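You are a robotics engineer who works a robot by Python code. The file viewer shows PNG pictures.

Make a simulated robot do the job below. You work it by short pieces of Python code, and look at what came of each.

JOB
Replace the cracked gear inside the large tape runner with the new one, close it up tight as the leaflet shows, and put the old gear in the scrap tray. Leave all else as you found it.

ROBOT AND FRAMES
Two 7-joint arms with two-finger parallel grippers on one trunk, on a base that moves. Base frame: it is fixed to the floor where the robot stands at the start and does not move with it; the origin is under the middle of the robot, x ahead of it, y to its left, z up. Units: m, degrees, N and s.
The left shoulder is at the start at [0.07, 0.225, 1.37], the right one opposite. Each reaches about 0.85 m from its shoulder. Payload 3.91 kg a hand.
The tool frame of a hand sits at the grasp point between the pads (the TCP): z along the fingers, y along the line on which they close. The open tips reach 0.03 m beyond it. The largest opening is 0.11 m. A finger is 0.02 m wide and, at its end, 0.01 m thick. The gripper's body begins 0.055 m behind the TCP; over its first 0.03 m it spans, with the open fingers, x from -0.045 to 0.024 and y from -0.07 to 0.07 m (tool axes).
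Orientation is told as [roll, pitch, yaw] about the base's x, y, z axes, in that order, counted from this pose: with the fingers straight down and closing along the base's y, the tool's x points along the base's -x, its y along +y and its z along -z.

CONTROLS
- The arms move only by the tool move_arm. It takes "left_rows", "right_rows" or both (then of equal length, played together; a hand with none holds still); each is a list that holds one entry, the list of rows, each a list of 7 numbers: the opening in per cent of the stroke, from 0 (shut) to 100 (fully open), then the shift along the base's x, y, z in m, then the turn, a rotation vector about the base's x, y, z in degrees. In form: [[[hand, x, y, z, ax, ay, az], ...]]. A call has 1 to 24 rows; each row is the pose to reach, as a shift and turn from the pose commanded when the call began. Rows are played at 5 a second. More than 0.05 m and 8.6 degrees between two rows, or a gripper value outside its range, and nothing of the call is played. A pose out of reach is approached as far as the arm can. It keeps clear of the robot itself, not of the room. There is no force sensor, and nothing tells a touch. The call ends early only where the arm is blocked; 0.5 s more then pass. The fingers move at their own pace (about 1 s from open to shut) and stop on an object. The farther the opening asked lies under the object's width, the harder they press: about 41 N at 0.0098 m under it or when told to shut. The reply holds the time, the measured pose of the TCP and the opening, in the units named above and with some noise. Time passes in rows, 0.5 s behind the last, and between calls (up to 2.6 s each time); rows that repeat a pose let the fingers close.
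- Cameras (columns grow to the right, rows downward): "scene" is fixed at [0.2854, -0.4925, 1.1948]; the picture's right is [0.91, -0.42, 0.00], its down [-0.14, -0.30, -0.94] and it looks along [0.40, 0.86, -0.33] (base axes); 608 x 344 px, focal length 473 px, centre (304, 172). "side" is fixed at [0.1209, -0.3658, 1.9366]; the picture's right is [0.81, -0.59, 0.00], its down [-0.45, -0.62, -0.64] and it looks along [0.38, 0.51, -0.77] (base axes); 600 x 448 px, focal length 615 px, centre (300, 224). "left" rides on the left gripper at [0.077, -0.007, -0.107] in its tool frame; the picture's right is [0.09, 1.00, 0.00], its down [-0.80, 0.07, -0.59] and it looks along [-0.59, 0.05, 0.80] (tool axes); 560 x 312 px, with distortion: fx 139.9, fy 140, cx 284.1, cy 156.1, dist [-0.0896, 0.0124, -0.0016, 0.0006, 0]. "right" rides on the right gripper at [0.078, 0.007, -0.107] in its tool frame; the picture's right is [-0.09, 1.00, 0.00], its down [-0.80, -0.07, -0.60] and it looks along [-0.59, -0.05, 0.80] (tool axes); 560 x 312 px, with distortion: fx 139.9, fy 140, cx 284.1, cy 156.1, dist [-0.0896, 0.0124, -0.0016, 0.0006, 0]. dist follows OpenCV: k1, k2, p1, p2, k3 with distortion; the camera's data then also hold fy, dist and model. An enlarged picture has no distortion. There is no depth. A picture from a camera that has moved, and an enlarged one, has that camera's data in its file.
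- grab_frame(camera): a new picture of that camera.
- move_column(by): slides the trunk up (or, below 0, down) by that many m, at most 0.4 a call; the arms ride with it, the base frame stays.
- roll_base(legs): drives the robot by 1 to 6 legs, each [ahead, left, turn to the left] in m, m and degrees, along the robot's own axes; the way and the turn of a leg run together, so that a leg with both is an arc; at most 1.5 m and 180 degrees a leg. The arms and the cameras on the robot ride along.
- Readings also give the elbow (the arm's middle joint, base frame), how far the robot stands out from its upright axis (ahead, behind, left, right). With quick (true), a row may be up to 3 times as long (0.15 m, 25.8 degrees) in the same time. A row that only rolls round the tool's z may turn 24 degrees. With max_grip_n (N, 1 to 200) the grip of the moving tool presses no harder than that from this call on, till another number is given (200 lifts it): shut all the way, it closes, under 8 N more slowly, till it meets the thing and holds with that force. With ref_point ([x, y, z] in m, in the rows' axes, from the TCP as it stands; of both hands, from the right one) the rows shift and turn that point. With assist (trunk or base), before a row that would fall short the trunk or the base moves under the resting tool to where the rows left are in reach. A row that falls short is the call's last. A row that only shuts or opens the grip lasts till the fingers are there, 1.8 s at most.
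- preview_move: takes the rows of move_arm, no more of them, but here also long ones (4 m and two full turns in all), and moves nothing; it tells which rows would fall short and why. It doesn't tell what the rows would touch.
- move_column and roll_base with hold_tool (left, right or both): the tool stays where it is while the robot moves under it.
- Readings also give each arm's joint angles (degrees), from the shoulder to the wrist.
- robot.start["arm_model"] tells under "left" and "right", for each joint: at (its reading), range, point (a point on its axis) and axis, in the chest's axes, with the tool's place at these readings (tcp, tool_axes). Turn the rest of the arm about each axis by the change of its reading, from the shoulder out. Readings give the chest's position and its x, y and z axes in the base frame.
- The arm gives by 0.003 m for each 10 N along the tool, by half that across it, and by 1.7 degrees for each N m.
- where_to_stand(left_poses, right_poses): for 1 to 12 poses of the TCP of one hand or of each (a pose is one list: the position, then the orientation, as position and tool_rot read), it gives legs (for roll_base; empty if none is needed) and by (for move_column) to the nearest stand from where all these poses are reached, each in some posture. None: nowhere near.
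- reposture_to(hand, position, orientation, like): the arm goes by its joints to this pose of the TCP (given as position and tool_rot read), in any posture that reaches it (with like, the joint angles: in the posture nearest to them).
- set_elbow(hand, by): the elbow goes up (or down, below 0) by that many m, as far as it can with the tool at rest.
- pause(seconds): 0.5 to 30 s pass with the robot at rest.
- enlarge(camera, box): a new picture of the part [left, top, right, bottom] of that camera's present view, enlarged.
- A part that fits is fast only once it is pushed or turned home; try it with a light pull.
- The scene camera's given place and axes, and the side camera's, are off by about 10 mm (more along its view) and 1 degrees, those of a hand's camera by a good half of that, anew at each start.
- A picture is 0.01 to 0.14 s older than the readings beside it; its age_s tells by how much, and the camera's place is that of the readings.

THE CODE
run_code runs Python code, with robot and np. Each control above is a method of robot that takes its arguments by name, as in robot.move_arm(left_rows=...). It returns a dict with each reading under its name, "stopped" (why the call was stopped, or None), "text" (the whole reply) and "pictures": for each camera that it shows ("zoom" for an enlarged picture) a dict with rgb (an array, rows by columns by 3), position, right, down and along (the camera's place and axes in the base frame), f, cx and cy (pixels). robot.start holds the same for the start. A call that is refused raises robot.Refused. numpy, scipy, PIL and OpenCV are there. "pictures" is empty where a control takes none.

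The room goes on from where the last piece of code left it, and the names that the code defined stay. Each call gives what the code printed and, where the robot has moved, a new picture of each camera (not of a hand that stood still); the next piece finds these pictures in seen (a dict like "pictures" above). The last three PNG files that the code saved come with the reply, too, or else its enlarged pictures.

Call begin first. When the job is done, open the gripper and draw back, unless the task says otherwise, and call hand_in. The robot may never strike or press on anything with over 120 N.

Request:
begin()

```text
The code runs in /workdir/runs/start0.
time: 0.0
left_position: [0.2814, 0.4284, 1.0792]
left_tool_rot: [-0.1, 0.0, 0.0]
left_grip_width: 0.1101
left_joint angles: [17.8, 117.7, -41.5, 130.5, -57.1, 6.9, 118.3]
left_elbow: [0.0415, 0.4973, 1.4947]
right_position: [0.3703, 0.0588, 1.0193]
right_tool_rot: [-0.2, 0.1, 0.0]
right_grip_width: 0.1101
right_joint angles: [8.3, -6.4, -43.8, 104.3, 2.9, -114.6, 41.5]
right_elbow: [0.1252, -0.1789, 1.078]
trunk travel left (down, up): [-0.865, 0.075]
robot x, y, heading: [0.0002, 0.0016, -0.2]
stands out: [0.424, 0.265, 0.574, 0.283]
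chest position: [0.0029, 0.0026, 1.3705]
chest axes: [[1.0, 0.0, -0.0023], [0.0, 1.0, -0.0023], [0.0023, 0.0023, 1.0]]
at 0 s; pictures: scene, right, left, side
```

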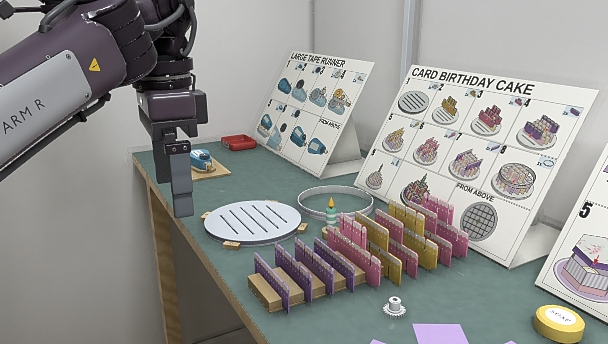

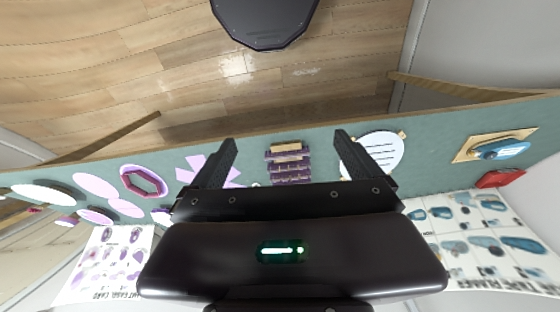

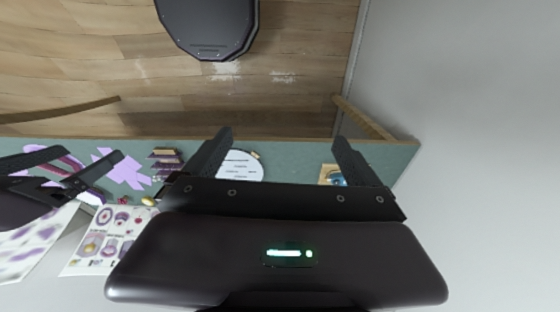

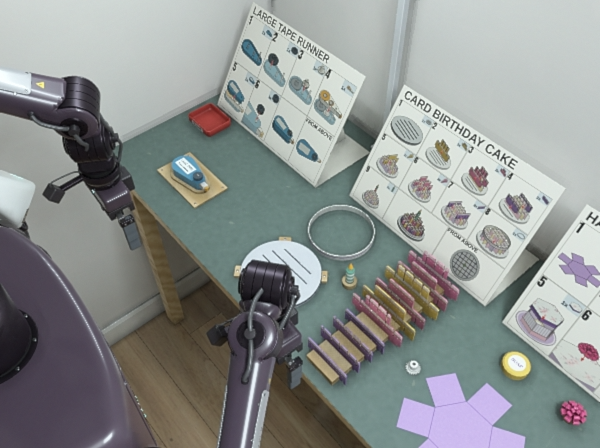

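```python
from PIL import Image
import cv2
def save(p,name,scale=1):
    im=Image.fromarray(p['rgb'].astype(np.uint8))
    if scale!=1: im=im.resize((int(im.width*scale),int(im.height*scale)),Image.LANCZOS)
    im.save(name)
r=robot.enlarge(camera='side',box=[215,0,375,190]); print(r['text']); save(r['pictures']['zoom'],'a.png')
r=robot.enlarge(camera='scene',box=[250,45,380,185]); save(r['pictures']['zoom'],'b.png')
r=robot.enlarge(camera='side',box=[145,95,255,215]); save(r['pictures']['zoom'],'c.png')
print({k:v for k,v in r['pictures']['zoom'].items() if k!='rgb'}, r['pictures']['zoom']['rgb'].shape)
print(robot.start.keys())
print(robot.start['arm_model'])
```

```text
2.36 times; it has an f, cx and cy of its own
{'position': array([ 0.1209, -0.3658,  1.9366]), 'right': array([ 0.8075, -0.5899,  0.    ]), 'down': array([-0.4546, -0.6223, -0.6373]), 'along': array([ 0.3759,  0.5146, -0.7706]), 'f': 2297.6, 'cx': 673.3, 'cy': 481.6, 'age_s': 0.107} (448, 600, 3)
dict_keys(['stopped', 'text', 'time', 'left_position', 'left_tool_rot', 'left_grip_width', 'left_joint angles', 'left_elbow', 'right_position', 'right_tool_rot', 'right_grip_width', 'right_joint angles', 'right_elbow', 'trunk travel left (down, up)', 'robot x, y, heading', 'stands out', 'chest position', 'chest axes', 'pictures', 'arm_model'])
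{'left': {'at': [17.79, 117.65, -41.51, 130.48, -57.15, 6.9, 118.34], 'range': [[-66.0, 170.0], [-23.0, 147.0], [-147.0, 147.0], [2.0, 144.0], [-84.0, 84.0], [-115.0, 115.0], [-172.0, 172.0]], 'point': [[0.0668, 0.1519, 0.0007], [0.0668, 0.2219, 0.0009], [0.054, 0.3015, 0.0408], [0.0418, 0.4935, 0.1274], [0.2713, 0.4141, -0.0232], [0.2758, 0.4223, -0.0976], [0.276, 0.4225, -0.1526]], 'axis': [[0.0, -1.0, -0.0023], [0.9515, -0.0007, 0.3077], [0.1428, -0.8848, -0.4436], [-0.4266, 0.3494, -0.8342], [-0.4712, -0.8731, -0.1248], [-0.8799, 0.4751, -0.0014], [-0.0034, -0.0034, 1.0]], 'slides': [False, False, False, False, False, False, False], 'tcp': [0.2765, 0.4229, -0.2876], 'tool_axes': [[-1.0, 0.0004, -0.0034], [0.0004, 1.0, 0.0034], [0.0034, 0.0034, -1.0]]}, 'right': {'at': [8.32, -6.36, -43.78, 104.28, 2.9, -114.59, 41.5], 'range': [[-66.0, 170.0], [-23.0, 147.0], [-147.0, 147.0], [2.0, 144.0], [-84.0, 84.0], [-115.0, 115.0], [-172.0, 172.0]], 'point': [[0.0668, -0.1581, 0.0], [0.0668, -0.2281, -0.0002], [0.08, -0.2179, -0.0886], [0.1247, -0.1805, -0.2913], [0.3149, 0.007, -0.1897], [0.3658, 0.052, -0.1581], [0.366, 0.0522, -0.2131]], 'axis': [[0.0, -1.0, -0.0023], [-0.9891, 0.0003, -0.147], [0.1461, 0.113, -0.9828], [0.6961, -0.7176, 0.021], [0.315, 0.279, -0.9072], [0.6626, -0.749, -0.0003], [0.0037, 0.0036, -1.0]], 'slides': [False, False, False, False, False, False, False], 'tcp': [0.3665, 0.0527, -0.3481], 'tool_axes': [[-1.0, 0.0001, -0.0037], [0.0001, 1.0, 0.0036], [0.0037, 0.0036, -1.0]]}}
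at 0 s; pictures: a.png, b.png, c.png
```

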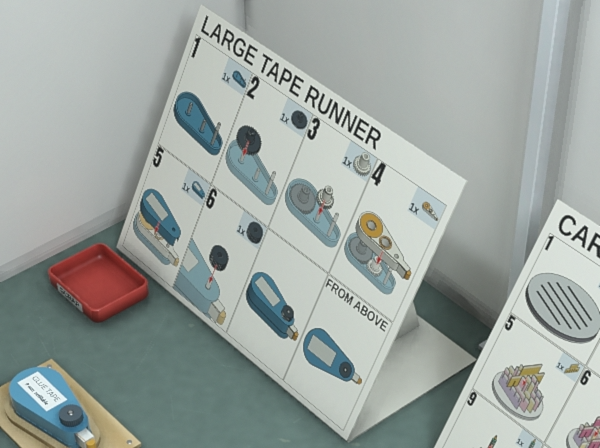

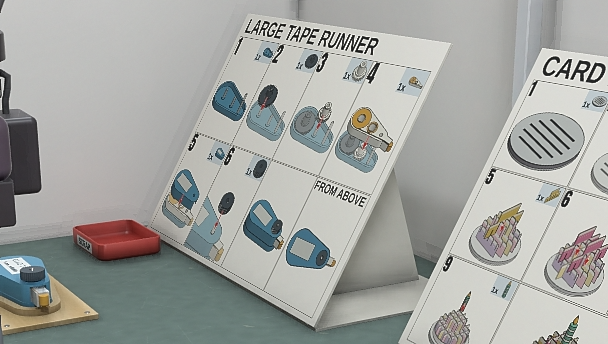

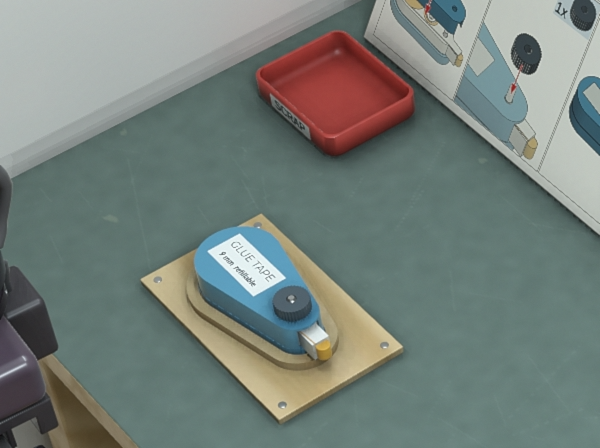

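```python
r=robot.enlarge(camera='side',box=[215,15,315,90]); save(r['pictures']['zoom'],'a.png',2)
r=robot.enlarge(camera='side',box=[275,50,375,125]); save(r['pictures']['zoom'],'b.png',2)
r=robot.enlarge(camera='side',box=[215,65,315,140]); save(r['pictures']['zoom'],'c.png',2)
```

```text
at 0 s; pictures: a.png, b.png, c.png
```

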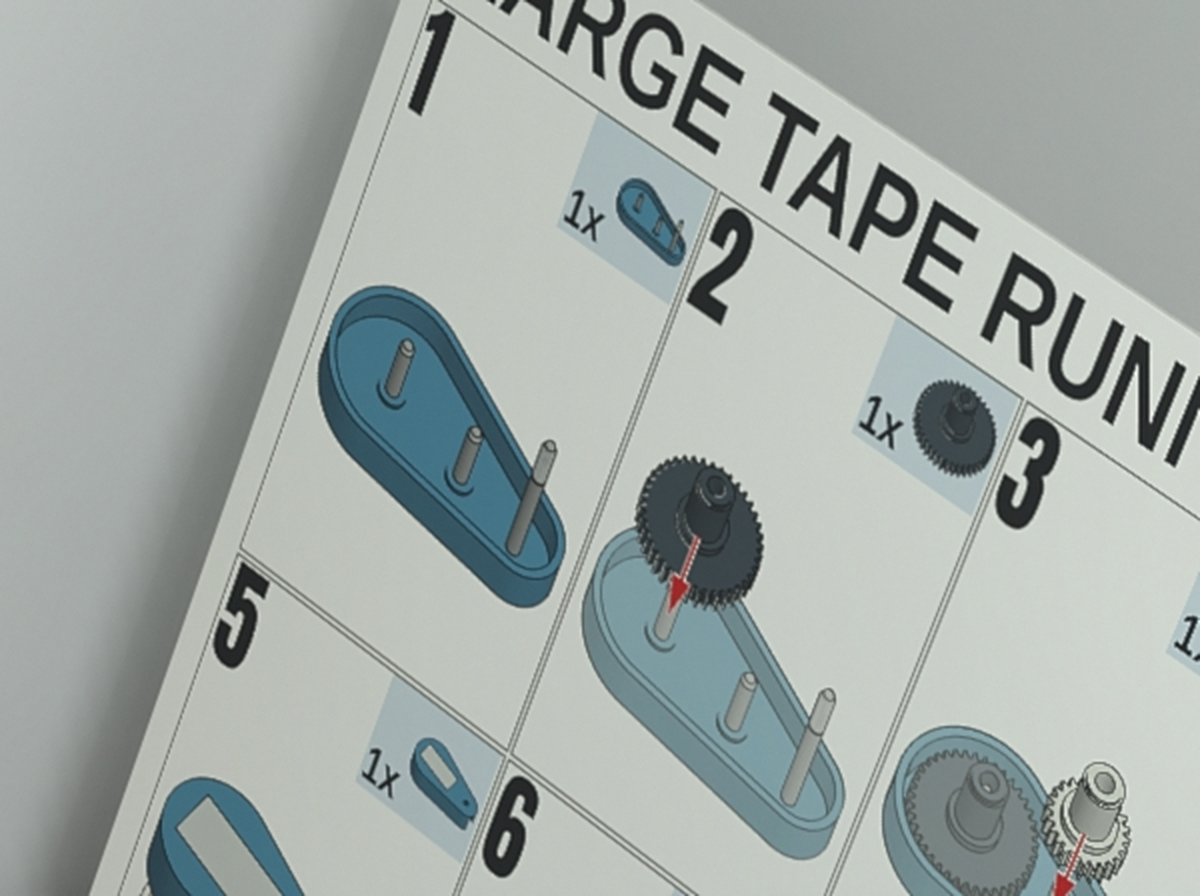

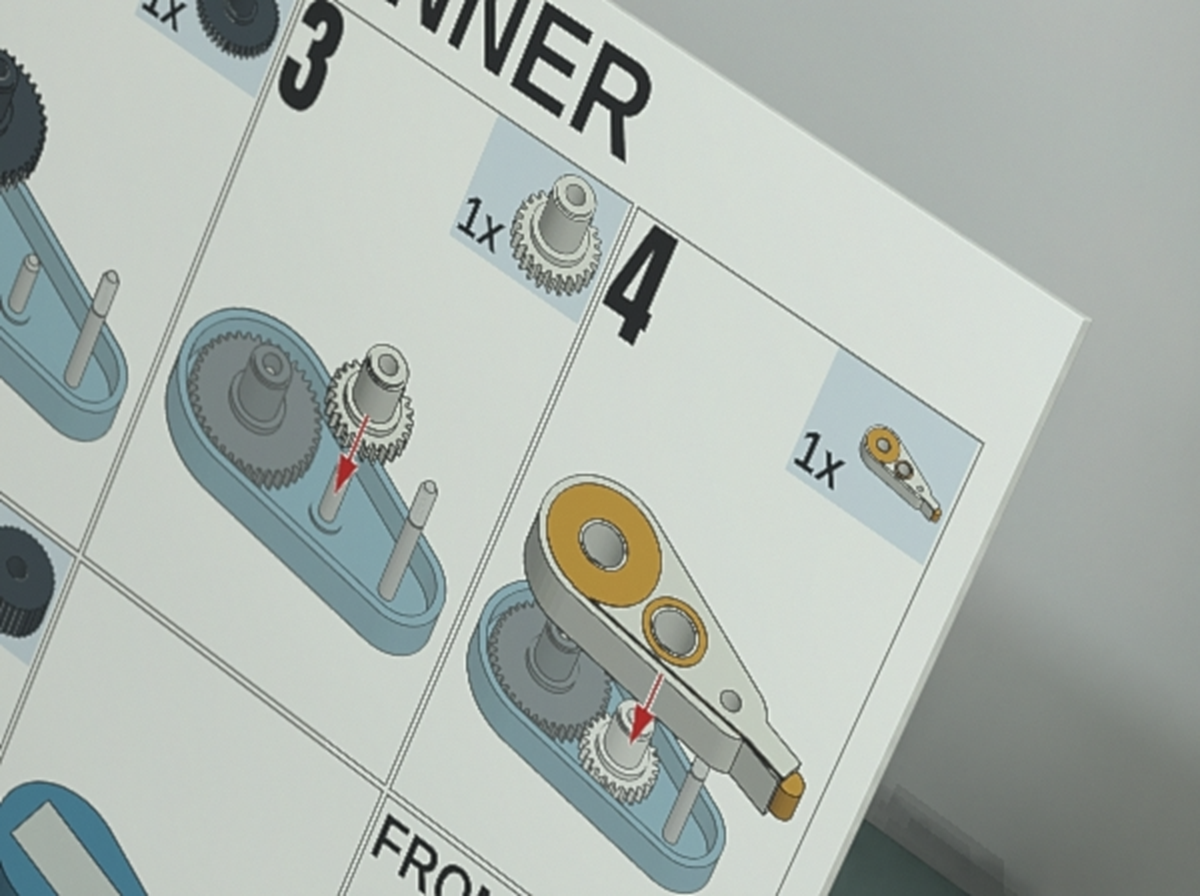

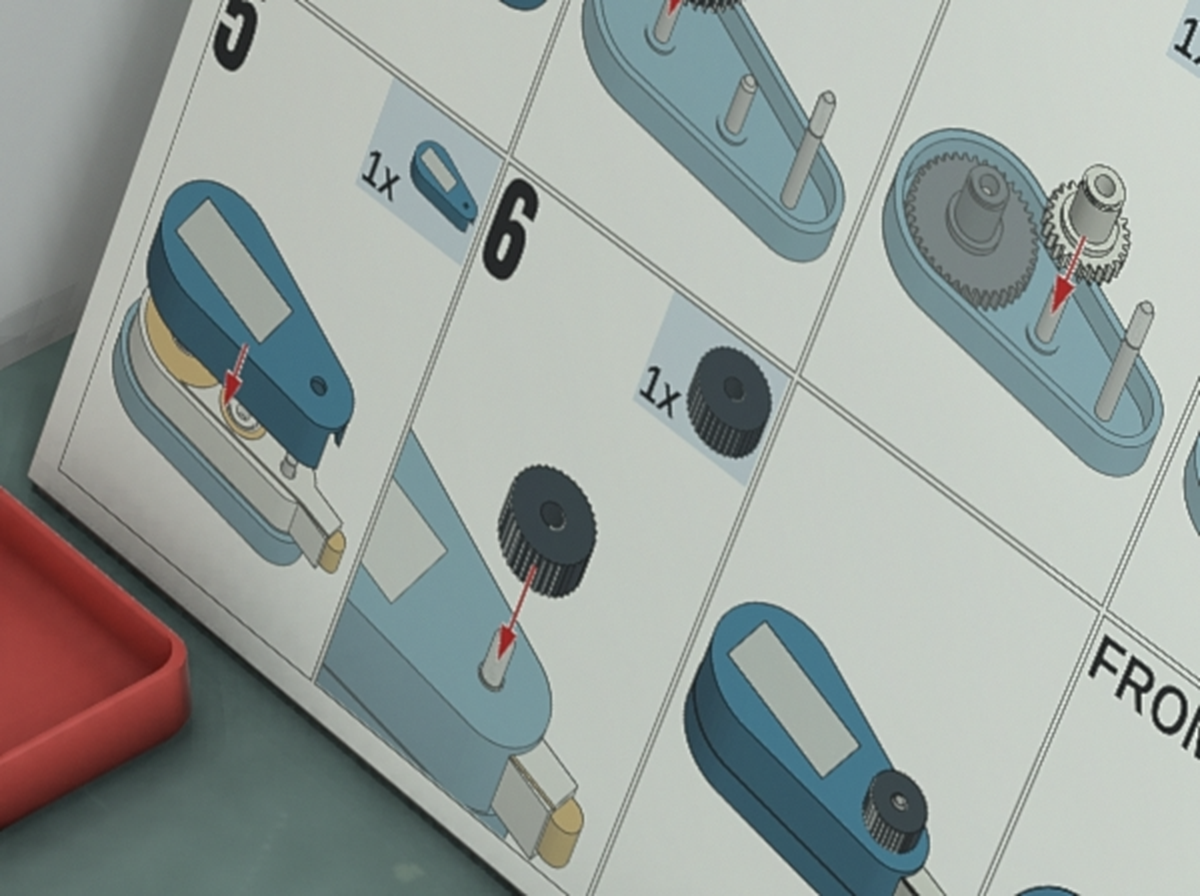

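```python
r=robot.enlarge(camera='scene',box=[270,55,372,115]); save(r['pictures']['zoom'],'a.png',2)
r=robot.enlarge(camera='scene',box=[250,98,352,160]); save(r['pictures']['zoom'],'b.png',2)
r=robot.enlarge(camera='scene',box=[350,280,450,336]); save(r['pictures']['zoom'],'c.png',2)
```

```text
at 0 s; pictures: a.png, b.png, c.png
```

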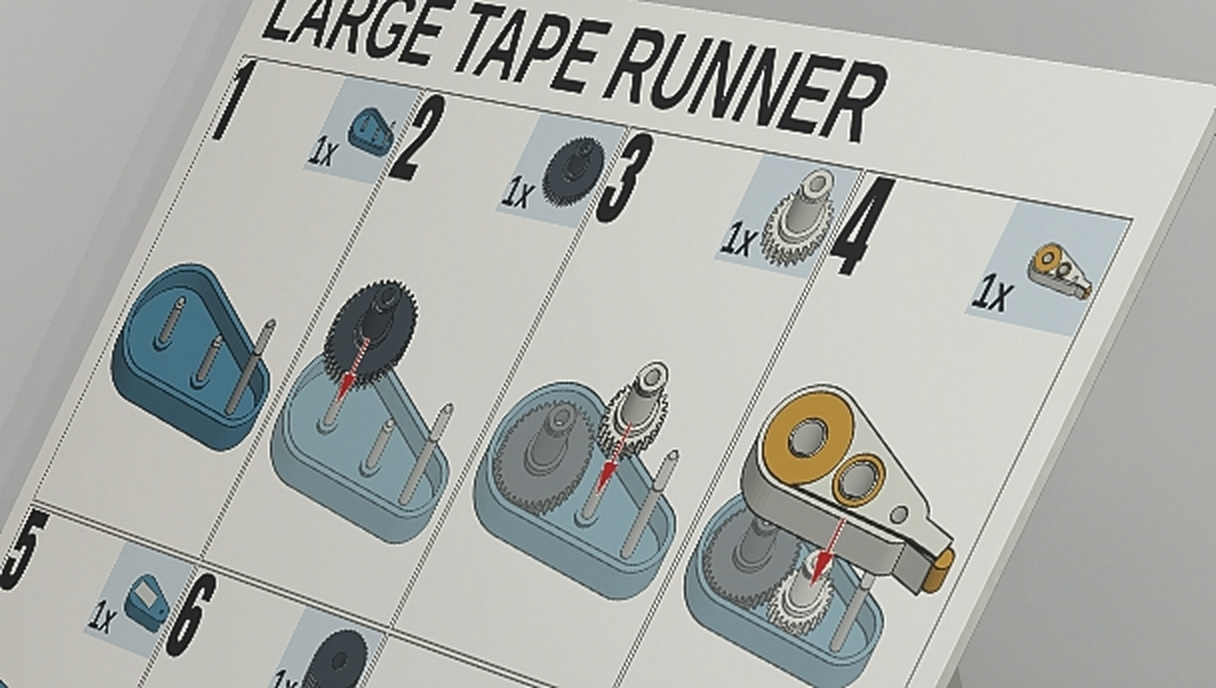

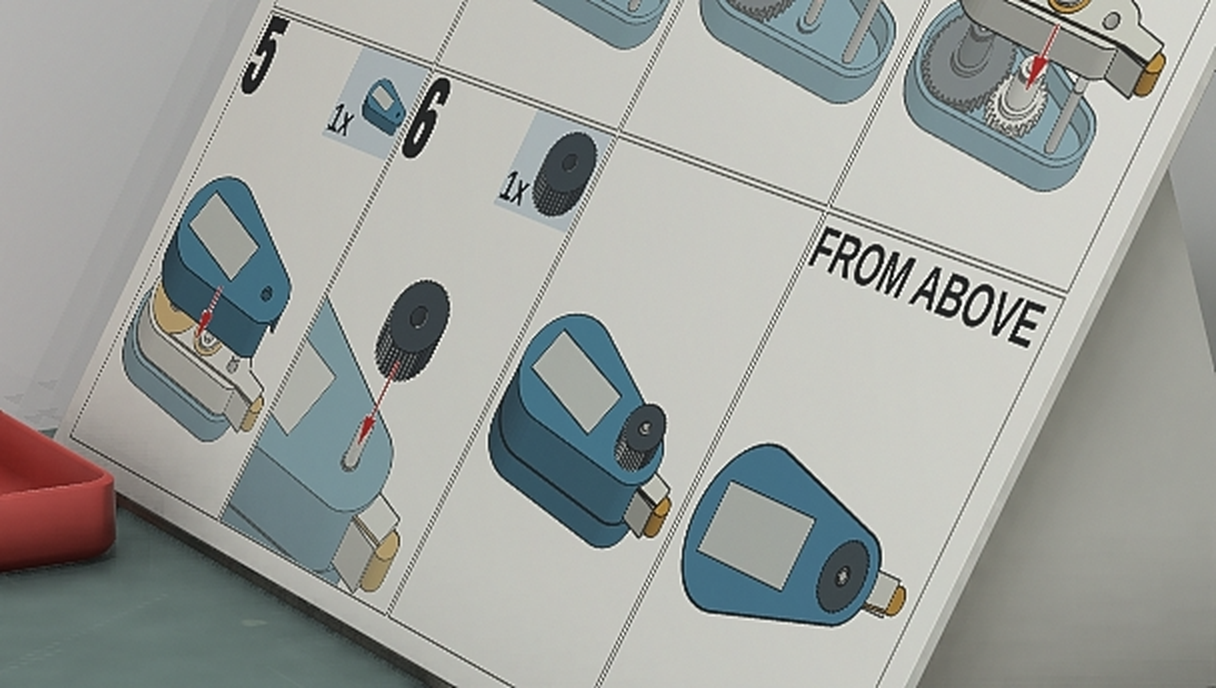

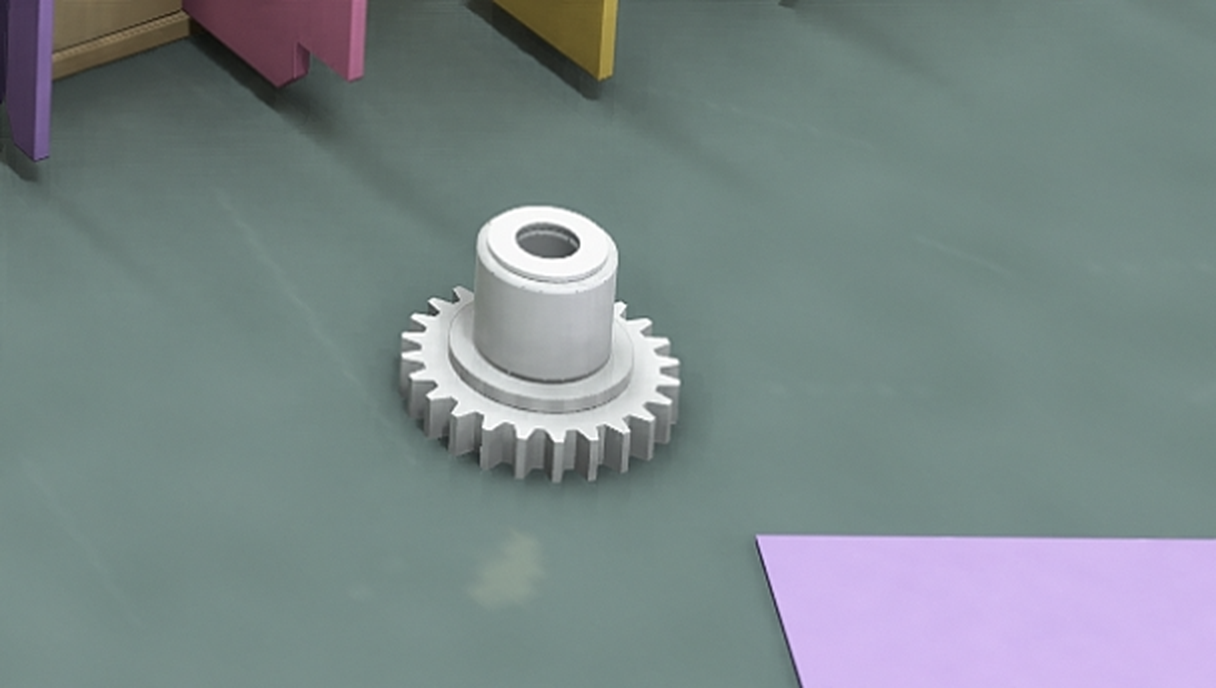

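```python
def cam(p): return {k:(np.array(v) if k in('position','right','down','along') else v) for k,v in p.items() if k!='rgb'}
def ray(p,u,v):
    d=np.array(p['along'])+np.array(p['right'])*(u-p['cx'])/p['f']+np.array(p['down'])*(v-p['cy'])/p['f']
    return np.array(p['position']),d/np.linalg.norm(d)
def tri(rs):
    A=np.zeros((3,3));b=np.zeros(3)
    for o,d in rs:
        M=np.eye(3)-np.outer(d,d);A+=M;b+=M@o
    x=np.linalg.solve(A,b)
    return x,[np.linalg.norm((np.eye(3)-np.outer(d,d))@(x-o)) for o,d in rs]
def onz(p,u,v,z):
    o,d=ray(p,u,v);return o+d*(z-o[2])/d[2]
def proj(p,X):
    X=np.array(X)-p['position'];z=X@p['along']
    return np.array([p['cx']+p['f']*(X@p['right'])/z,p['cy']+p['f']*(X@p['down'])/z])
def zoom(c,box,name=None,s=2):
    r=robot.enlarge(camera=c,box=[int(x) for x in box]);p=r['pictures']['zoom']
    if name: save(p,name,s)
    return p
Z0=zoom('scene',[155,130,257,188],'a.png')
Z1=zoom('side',[145,140,245,215],'b.png')
Z2=zoom('side',[365,330,465,405],'c.png')
print(cam(Z0),cam(Z1),cam(Z2))
```

```text
{'position': array([ 0.2854, -0.4925,  1.1948]), 'right': array([ 0.9066, -0.422 ,  0.    ]), 'down': array([-0.139 , -0.2987, -0.9442]), 'along': array([ 0.3984,  0.856 , -0.3295]), 'f': 2802.8, 'cx': 885.2, 'cy': 249.1, 'age_s': 0.088} {'position': array([ 0.1209, -0.3658,  1.9366]), 'right': array([ 0.8075, -0.5899,  0.    ]), 'down': array([-0.4546, -0.6223, -0.6373]), 'along': array([ 0.3759,  0.5146, -0.7706]), 'f': 3676.2, 'cx': 927.2, 'cy': 501.8, 'age_s': 0.107} {'position': array([ 0.1209, -0.3658,  1.9366]), 'right': array([ 0.8075, -0.5899,  0.    ]), 'down': array([-0.4546, -0.6223, -0.6373]), 'along': array([ 0.3759,  0.5146, -0.7706]), 'f': 3676.2, 'cx': -386.9, 'cy': -633.2, 'age_s': 0.107}
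at 0 s; pictures: a.png, b.png, c.png
```

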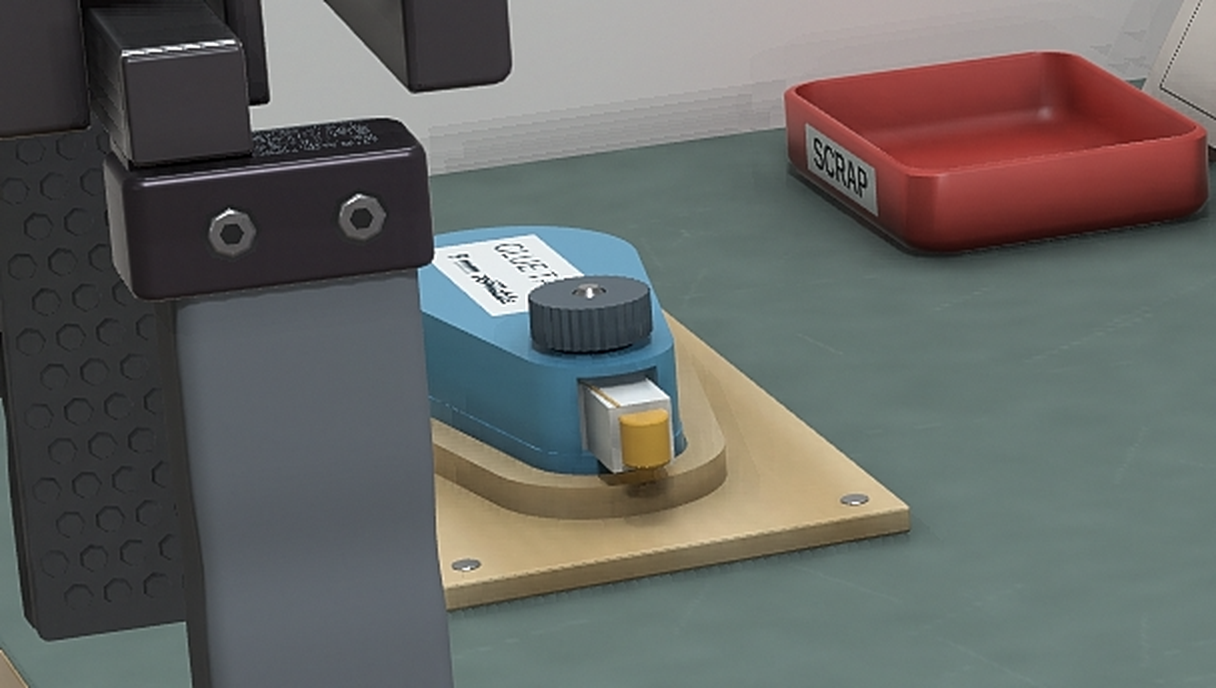

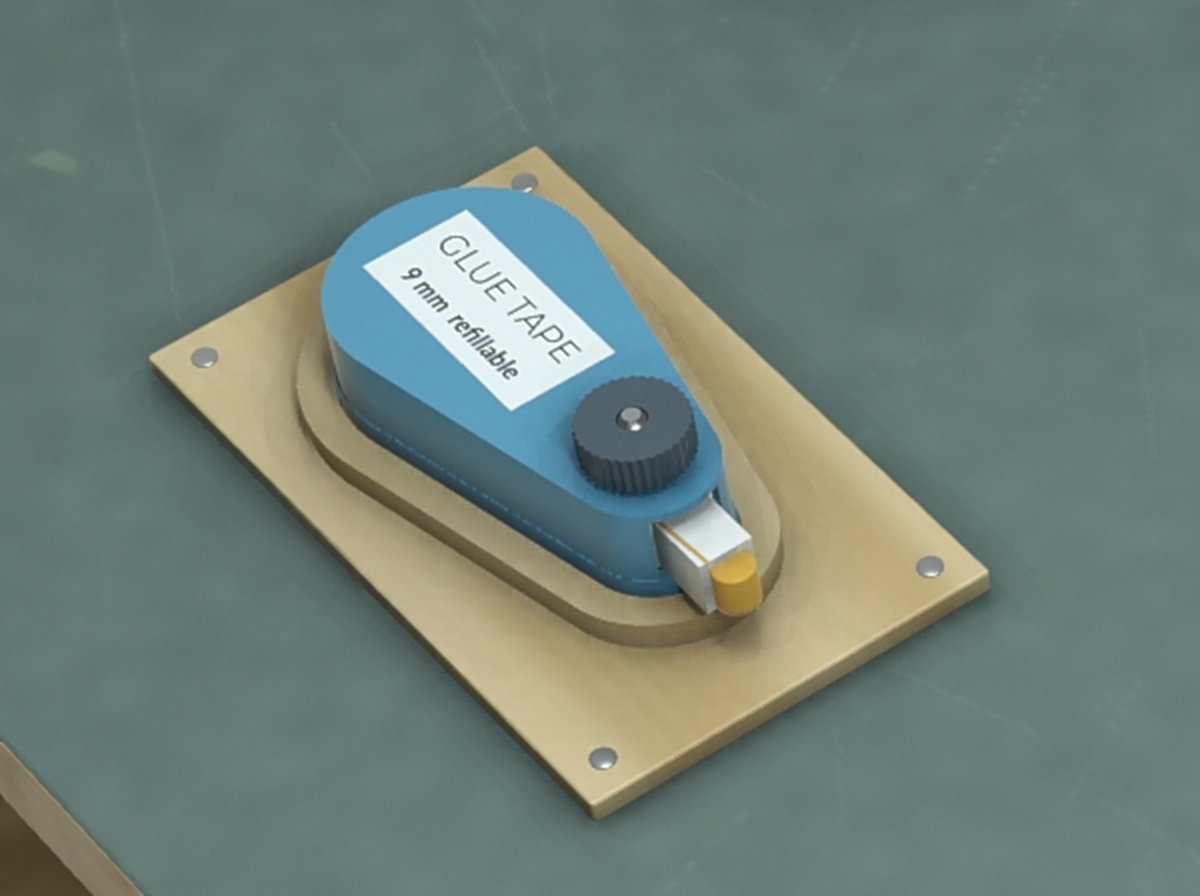

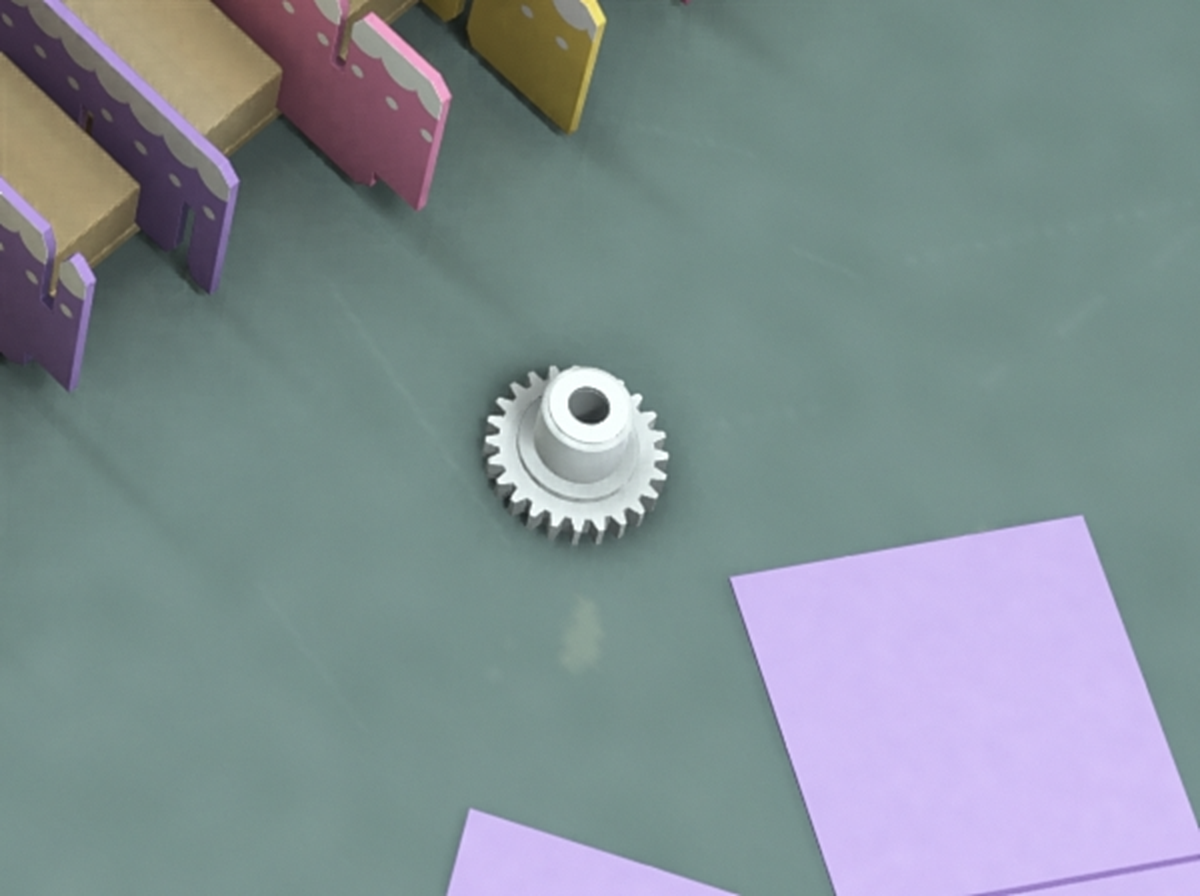

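```python
Z3=zoom('scene',[350,280,450,336])
pts={'stud':((589,288),(631,414)),'screwFR':((854,499),(930,565)),'screwFL':((466,565),(602,758)),'corner':((909,508),(989,574)),'roller':((645,414),(733,566))}
for k,(a,b) in pts.items():
    print(k,tri([ray(Z0,a[0]/2,a[1]/2),ray(Z1,b[0]/2,b[1]/2)]))
print('gear',tri([ray(Z3,547/2,240/2),ray(Z2,588/2,405/2)]))
print('paper',tri([ray(Z3,756/2,536/2),ray(Z2,730/2,577/2)]))
```

```text
stud (array([0.53886413, 0.63658414, 0.84801192]), [np.float64(0.0024994225703965645), np.float64(0.0024994225703966278)])
screwFR (array([0.58350959, 0.60012479, 0.80589129]), [np.float64(0.002588188265193278), np.float64(0.0025881882651933785)])
screwFL (array([0.50038183, 0.59315054, 0.80623214]), [np.float64(0.0028563241965023447), np.float64(0.002856324196502447)])
corner (array([0.59257865, 0.59113119, 0.8053304 ]), [np.float64(0.002401463496150618), np.float64(0.0024014634961505403)])
roller (array([0.54108052, 0.60335792, 0.82969856]), [np.float64(0.0024025577065948803), np.float64(0.0024025577065951613)])
gear (array([ 0.63570699, -0.04181513,  0.81534317]), [np.float64(0.002234943568243967), np.float64(0.002234943568243993)])
paper (array([ 0.64319709, -0.07278512,  0.79412481]), [np.float64(0.002205020799421528), np.float64(0.0022050207994218033)])
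at 0 s; pictures: 014_zoom.png
```

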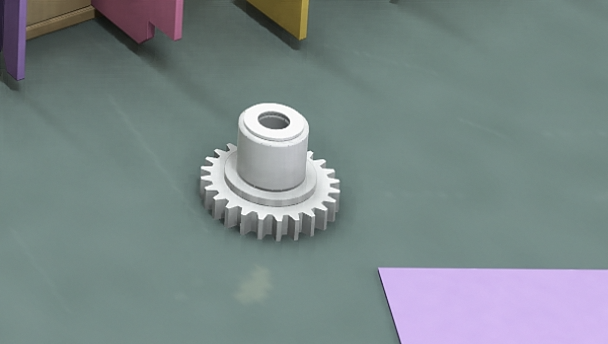

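```python
S=robot.start['pictures']['side'];C=robot.start['pictures']['scene']
for n,(u,v) in {'corner':(120,146),'edge1':(135,195),'edge2':(375,446),'wallback':(215,96),'tray':(210,122),'leafL':(218,107),'leafR':(316,186),'disc':(283,272),'ring':(341,235),'cakeL':(350,195),'cakeR':(486,305)}.items():
    print(n,onz(S,u,v,0.80).round(3))
print('skirting',onz(S,130,330,0).round(3),onz(S,200,290,0).round(3),'leg',onz(S,177,322,0).round(3))
rs=[robot.pause(seconds=0.5) for i in range(6)]
for r in rs: print(r['time'],r['left_position'],r['left_tool_rot'],r['left_grip_width'],r['left_joint angles'],r['robot x, y, heading'],r['chest position'])
for i in range(4):
    p=robot.grab_frame(camera='left')['pictures']['left'];print(cam(p))
print(robot.where_to_stand(left_poses=[[0.54,0.66,0.85,0,0,90],[0.72,0.80,0.87,0,0,90],[0.55,0.45,0.83,0,0,90]])['text'])
```

```text
corner [0.446 0.896 0.8  ]
edge1 [0.398 0.712 0.8  ]
edge2 [ 0.473 -0.118  0.8  ]
wallback [0.76  0.927 0.8  ]
tray [0.69  0.838 0.8  ]
leafL [0.742 0.879 0.8  ]
leafR [0.781 0.47  0.8  ]
disc [0.562 0.303 0.8  ]
ring [0.734 0.309 0.8  ]
cakeL [0.831 0.395 0.8  ]
cakeR [ 0.866 -0.027  0.8  ]
skirting [0.285 0.889 0.   ] [0.573 0.889 0.   ] leg [0.436 0.819 0.   ]
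0.5 [0.2816, 0.4289, 1.0794] [-0.1, 0.0, 0.0] 0.1101 [17.8, 117.6, -41.4, 130.4, -57.2, 7.0, 118.3] [0.0002, 0.0016, -0.2] [0.0028, 0.0027, 1.3705]
1.0 [0.2816, 0.4284, 1.0793] [-0.1, 0.0, 0.0] 0.1101 [17.7, 117.6, -41.4, 130.4, -57.3, 7.0, 118.3] [0.0002, 0.0016, -0.2] [0.0029, 0.0026, 1.3705]
1.5 [0.2816, 0.4283, 1.0793] [-0.1, 0.0, 0.0] 0.1101 [17.7, 117.6, -41.4, 130.4, -57.3, 7.0, 118.3] [0.0002, 0.0016, -0.2] [0.0029, 0.0026, 1.3705]
2.0 [0.2817, 0.4283, 1.0793] [-0.1, 0.0, 0.0] 0.1101 [17.7, 117.6, -41.4, 130.4, -57.3, 7.0, 118.3] [0.0002, 0.0016, -0.2] [0.0029, 0.0026, 1.3705]
2.5 [0.2816, 0.4284, 1.0793] [-0.1, 0.0, 0.0] 0.1101 [17.7, 117.6, -41.4, 130.4, -57.3, 7.0, 118.3] [0.0002, 0.0016, -0.2] [0.0029, 0.0026, 1.3705]
3.1 [0.2816, 0.4284, 1.0793] [-0.1, 0.0, 0.0] 0.1101 [17.7, 117.6, -41.4, 130.4, -57.3, 7.0, 118.3] [0.0002, 0.0016, -0.2] [0.0029, 0.0026, 1.3705]
{'position': array([0.2043, 0.4226, 1.1857]), 'right': array([-0.0876,  0.9962, -0.0023]), 'down': array([0.8027, 0.072 , 0.592 ]), 'along': array([ 0.5899,  0.05  , -0.806 ]), 'f': 139.9, 'cx': 284.1, 'cy': 156.1, 'fy': 140.0, 'dist': array([-0.0896,  0.0124, -0.0016,  0.0006,  0.    ]), 'model': 'radial', 'age_s': 0.081}
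{'position': array([0.2043, 0.4226, 1.1857]), 'right': array([-0.0876,  0.9962, -0.0023]), 'down': array([0.8027, 0.072 , 0.592 ]), 'along': array([ 0.5899,  0.05  , -0.806 ]), 'f': 139.9, 'cx': 284.1, 'cy': 156.1, 'fy': 140.0, 'dist': array([-0.0896,  0.0124, -0.0016,  0.0006,  0.    ]), 'model': 'radial', 'age_s': 0.081}
{'position': array([0.2043, 0.4226, 1.1857]), 'right': array([-0.0876,  0.9962, -0.0023]), 'down': array([0.8027, 0.072 , 0.592 ]), 'along': array([ 0.5899,  0.05  , -0.806 ]), 'f': 139.9, 'cx': 284.1, 'cy': 156.1, 'fy': 140.0, 'dist': array([-0.0896,  0.0124, -0.0016,  0.0006,  0.    ]), 'model': 'radial', 'age_s': 0.081}
{'position': array([0.2043, 0.4226, 1.1857]), 'right': array([-0.0876,  0.9962, -0.0023]), 'down': array([0.8027, 0.072 , 0.592 ]), 'along': array([ 0.5899,  0.05  , -0.806 ]), 'f': 139.9, 'cx': 284.1, 'cy': 156.1, 'fy': 140.0, 'dist': array([-0.0896,  0.0124, -0.0016,  0.0006,  0.    ]), 'model': 'radial', 'age_s': 0.081}
legs: [[0.3, 0.225, 0.0]]
by: -0.1
at 3 s; pictures: scene, side
```

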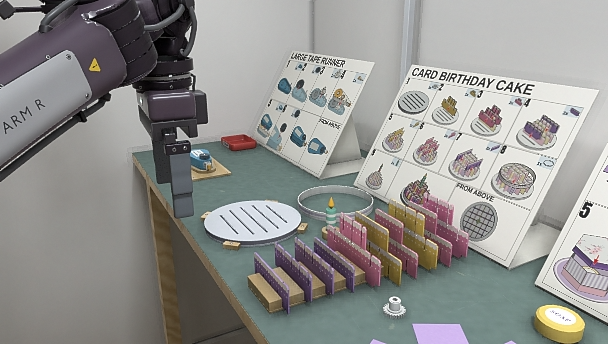

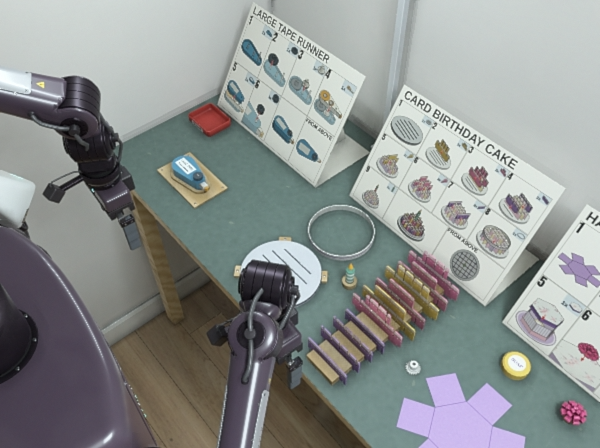

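```python
from scipy.spatial.transform import Rotation as Rot
from scipy.optimize import least_squares
R0=np.diag([-1.,1,-1])
def Rof(rpy): return Rot.from_euler('xyz',rpy,degrees=True).as_matrix()@R0
st={'r':rs[-1]}
grip={'left':100,'right':100}
def upd(r):
    if 'left_position' in r: st['r']=r
    return r
def P(h='left'): return np.array(st['r'][h+'_position'])
def O(h='left'): return np.array(st['r'][h+'_tool_rot'])
def show(h='left'):
    r=st['r'];print(f"t={r['time']} {h} p={r[h+'_position']} o={r[h+'_tool_rot']} w={r[h+'_grip_width']} q={r[h+'_joint angles']} el={r[h+'_elbow']} out={r['stands out']} ch={r['chest position']} stop={r['stopped']}")
def mkrows(d,rv,g,step=0.03,astep=8,n=None):
    d=np.array(d,float);rv=np.array(rv,float)
    if n is None: n=max(1,int(np.ceil(max(np.linalg.norm(d)/step,np.linalg.norm(rv)/astep))))
    return [[float(g)]+list(map(float,d*i/n))+list(map(float,rv*i/n)) for i in range(1,n+1)]
def rel(d=(0,0,0),rv=(0,0,0),g=None,h='left',step=0.03,astep=8,n=None,hold=0,**kw):
    if g is not None: grip[h]=g
    d=np.array(d,float);rv=np.array(rv,float)
    N=n or max(1,int(np.ceil(max(np.linalg.norm(d)/step,np.linalg.norm(rv)/astep))))
    k=int(np.ceil((N+hold)/24))
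    for i in range(k):
        rows=mkrows(d/k,rv/k,grip[h],n=int(np.ceil(N/k)))
        if i==k-1: rows=(rows+[rows[-1]]*hold)[:24]
        r=upd(robot.move_arm(**{h+'_rows':[rows]},**kw))
        if r['stopped']: print('STOPPED',r['stopped']);break
    return r
def delta(p,o,h):
    d=np.array(p)-P(h) if p is not None else np.zeros(3)
    rv=Rot.from_matrix(Rof(o)@Rof(O(h)).T).as_rotvec(degrees=True) if o is not None else np.zeros(3)
    return d,rv
def goto(p=None,o=None,h='left',**kw):
    d,rv=delta(p,o,h);return rel(d,rv,h=h,**kw)
def prev(p,o,h='left'):
    d,rv=delta(p,o,h)
    print(robot.preview_move(**{h+'_rows':[mkrows(d,rv,grip[h],n=8)]})['text'])
prev([0.12,-0.33,0.80],[0,0,0],'right')
prev([0.636,-0.042,0.90],[0,0,0],'right')
print(robot.where_to_stand(left_poses=[[0.636,-0.042,0.83,0,0,0],[0.636,-0.042,0.93,0,0,0]])['text'])
print(robot.where_to_stand(right_poses=[[0.636,-0.042,0.83,0,0,0],[0.636,-0.042,0.93,0,0,0]])['text'])
print(robot.where_to_stand(left_poses=[[0.54,0.64,0.84,0,0,90],[0.54,0.68,0.93,0,0,90]])['text'])
```

```text
every row is in reach
right hand would fall short: row 3, 4, 5, 6, 7, 8 (row 3: the arm would meet the robot's body; short by 0.017 m and 0.0 degrees; another posture of the arm reaches the last pose; with assist the robot looks for a place from which the rows are in reach)
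legs: [[0.15, 0.0, 0.0]]
by: -0.2
legs: [[0.225, 0.0, 0.0]]
by: 0.0
legs: [[0.15, 0.075, 0.0]]
by: -0.1
at 3 s; pictures: scene, side
```

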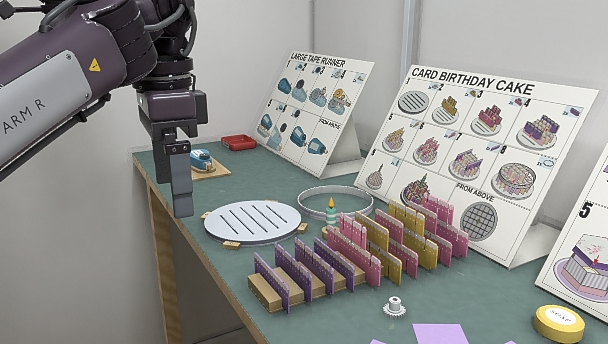

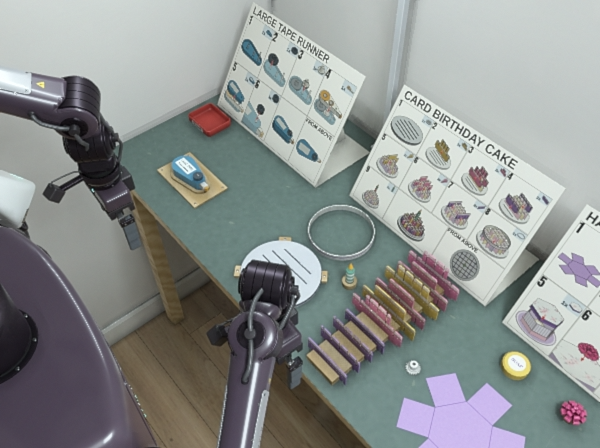

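```python
AM=robot.start['arm_model']
def fk(q,h='left'):
    m=AM[h];R=np.eye(3);t=np.zeros(3);pts=[]
    for i in range(7):
        a=np.array(m['axis'][i]);a/=np.linalg.norm(a);p=np.array(m['point'][i])
        pts.append(R@p+t)
        Ri=Rot.from_rotvec(a*np.radians(q[i]-m['at'][i])).as_matrix()
        t=R@(p-Ri@p)+t;R=R@Ri
    return R@np.array(m['tcp'])+t,R@np.array(m['tool_axes']).T,np.array(pts)
def ik(p,o,chest,h='left',head=0,q3=None,q0=None):
    Rc=Rot.from_euler('z',head,degrees=True).as_matrix()
    pt=Rc.T@(np.array(p)-chest);Rt=Rc.T@Rof(o);rg=np.array(AM[h]['range'])
    def f(q):
        x,R,_=fk(q,h)
        return np.r_[(x-pt)*1000,Rot.from_matrix(R@Rt.T).as_rotvec(degrees=True)*3,(q[1]-q3)*1 if q3 is not None else 0]
    best=None
    for k in range(1 if q0 is not None else 8):
        s=least_squares(f,q0 if q0 is not None else rg[:,0]+np.random.rand(7)*(rg[:,1]-rg[:,0]),bounds=(rg[:,0],rg[:,1]))
        if best is None or s.cost<best.cost: best=s
        if best.cost<1e-3: break
    return best.x.round(0),round(best.cost,2),(Rc@fk(best.x,h)[2][3]+chest).round(3)
goto([0.16,-0.30,0.92],[0,0,0],h='right');show('right');show()
for ch in ([0.14,0.2,1.27],[0.14,0.2,1.2]):
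  for q2 in (10,30,50,70,90):
    print(ch,q2,ik([0.54,0.64,0.865],[0,0,90],np.array(ch),q3=q2))
```

```text
t=6.9 right p=[0.1876, -0.2557, 0.9329] o=[-0.2, 0.1, 0.0] w=0.1101 q=[-54.3, -10.2, 6.1, 138.8, 8.8, -83.9, -20.6] el=[-0.1614, -0.1749, 1.1793] out=[0.332, 0.265, 0.574, 0.326] ch=[0.0021, 0.0027, 1.3697] stop=None
t=6.9 left p=[0.2815, 0.4283, 1.0794] o=[-0.1, 0.0, 0.0] w=0.1101 q=[17.5, 117.2, -41.1, 130.0, -57.5, 7.1, 118.2] el=[0.0465, 0.497, 1.4955] out=[0.332, 0.265, 0.574, 0.326] ch=[0.0021, 0.0027, 1.3697] stop=None
[0.14, 0.2, 1.27] 10 (array([   2.,   10.,   22.,  100.,   30., -107.,   38.]), np.float64(0.0), array([0.234, 0.482, 0.978]))
[0.14, 0.2, 1.27] 30 (array([   3.,   24.,    5.,   94.,   71., -115.,   14.]), np.float64(17.59), array([0.239, 0.548, 1.   ]))
[0.14, 0.2, 1.27] 50 (array([  15.,   66.,  -22.,   91.,  -84.,  -23., -172.]), np.float64(144.8), array([0.258, 0.694, 1.153]))
[0.14, 0.2, 1.27] 70 (array([ 112.,   70., -147.,   97.,  -53.,    4., -156.]), np.float64(0.02), array([0.317, 0.7  , 1.298]))
[0.14, 0.2, 1.27] 90 (array([  67.,   79.,  -90.,   95.,  -67.,   -6., -165.]), np.float64(72.5), array([0.279, 0.712, 1.24 ]))
[0.14, 0.2, 1.2] 10 (array([ 126.,   10.,  145.,  107.,   24.,   21., -111.]), np.float64(0.0), array([0.452, 0.485, 1.363]))
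[0.14, 0.2, 1.2] 30 (array([   1.,   17.,   19.,  108.,   34., -115.,   39.]), np.float64(172.88), array([0.23 , 0.516, 0.916]))
[0.14, 0.2, 1.2] 50 (array([  52.,   78.,  -60.,   97.,  -84.,   -8., -164.]), np.float64(418.83), array([0.274, 0.712, 1.161]))
[0.14, 0.2, 1.2] 70 (array([  47.,   79.,  -55.,   98.,  -84.,   -8., -164.]), np.float64(43.36), array([0.268, 0.714, 1.161]))
[0.14, 0.2, 1.2] 90 (array([ -66.,   99.,   49.,  102.,  -72.,    0., -160.]), np.float64(51.7), array([0.27 , 0.715, 1.215]))
at 7 s; pictures: scene, right, side
```

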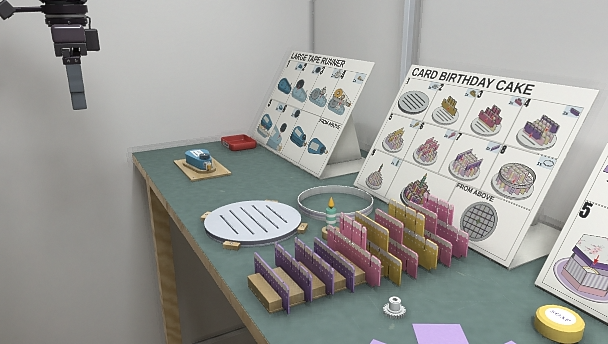

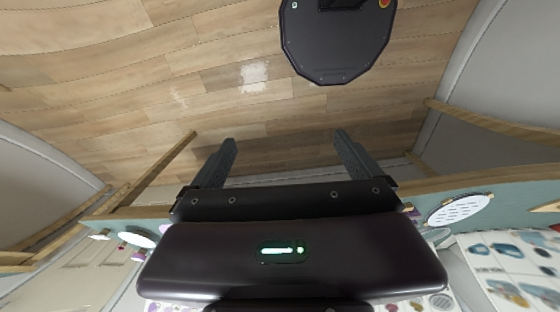

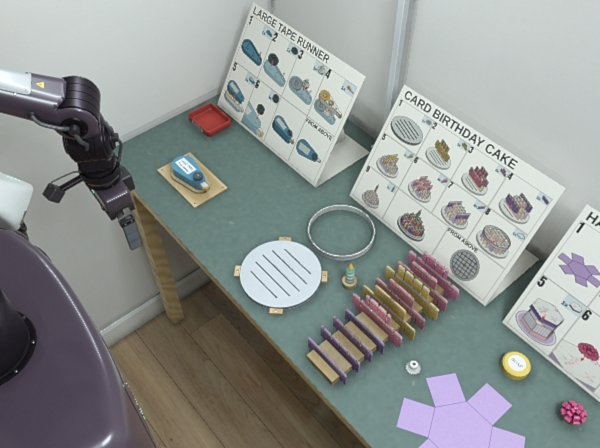

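```python
print(st['r']['text'][:400])
q,c,e=ik([0.36,0.28,1.0],[0,0,0],np.array([0.002,0.0027,1.37]),q3=10,q0=np.array([0,10,0,110,0,-100,0.]));print(q,c,e)
r=upd(robot.reposture_to(hand='left',position=[0.36,0.28,1.0],orientation=[0,0,0],like=list(map(float,q))));show()
```

```text
time: 6.9
left_position: [0.2815, 0.4283, 1.0794]
left_tool_rot: [-0.1, 0.0, 0.0]
left_grip_width: 0.1101
left_joint angles: [17.5, 117.2, -41.1, 130.0, -57.5, 7.1, 118.2]
left_elbow: [0.0465, 0.497, 1.4955]
right_position: [0.1876, -0.2557, 0.9329]
right_tool_rot: [-0.2, 0.1, 0.0]
right_grip_width: 0.1101
right_joint angles: [-54.3, -10.2, 6.1, 138.8, 8.8, -83.9, -20.6]
right_elbow: [-0.1614, -0.
[ -13.   10.    0.  124.   26. -113.  -22.] 0.0 [0.024 0.277 1.078]
Traceback (most recent call last):
  File "code9", line 4, in <module>
    r=upd(robot.reposture_to(hand='left',position=[0.36,0.28,1.0],orientation=[0,0,0],like=list(map(float,q))));show()
          ~~~~~~~~~~~~~~~~~~^^^^^^^^^^^^^^^^^^^^^^^^^^^^^^^^^^^^^^^^^^^^^^^^^^^^^^^^^^^^^^^^^^^^^^^^^^^^^^^^^^
Refused: it found no way there; nothing moved
at 7 s; pictures: scene, side
```

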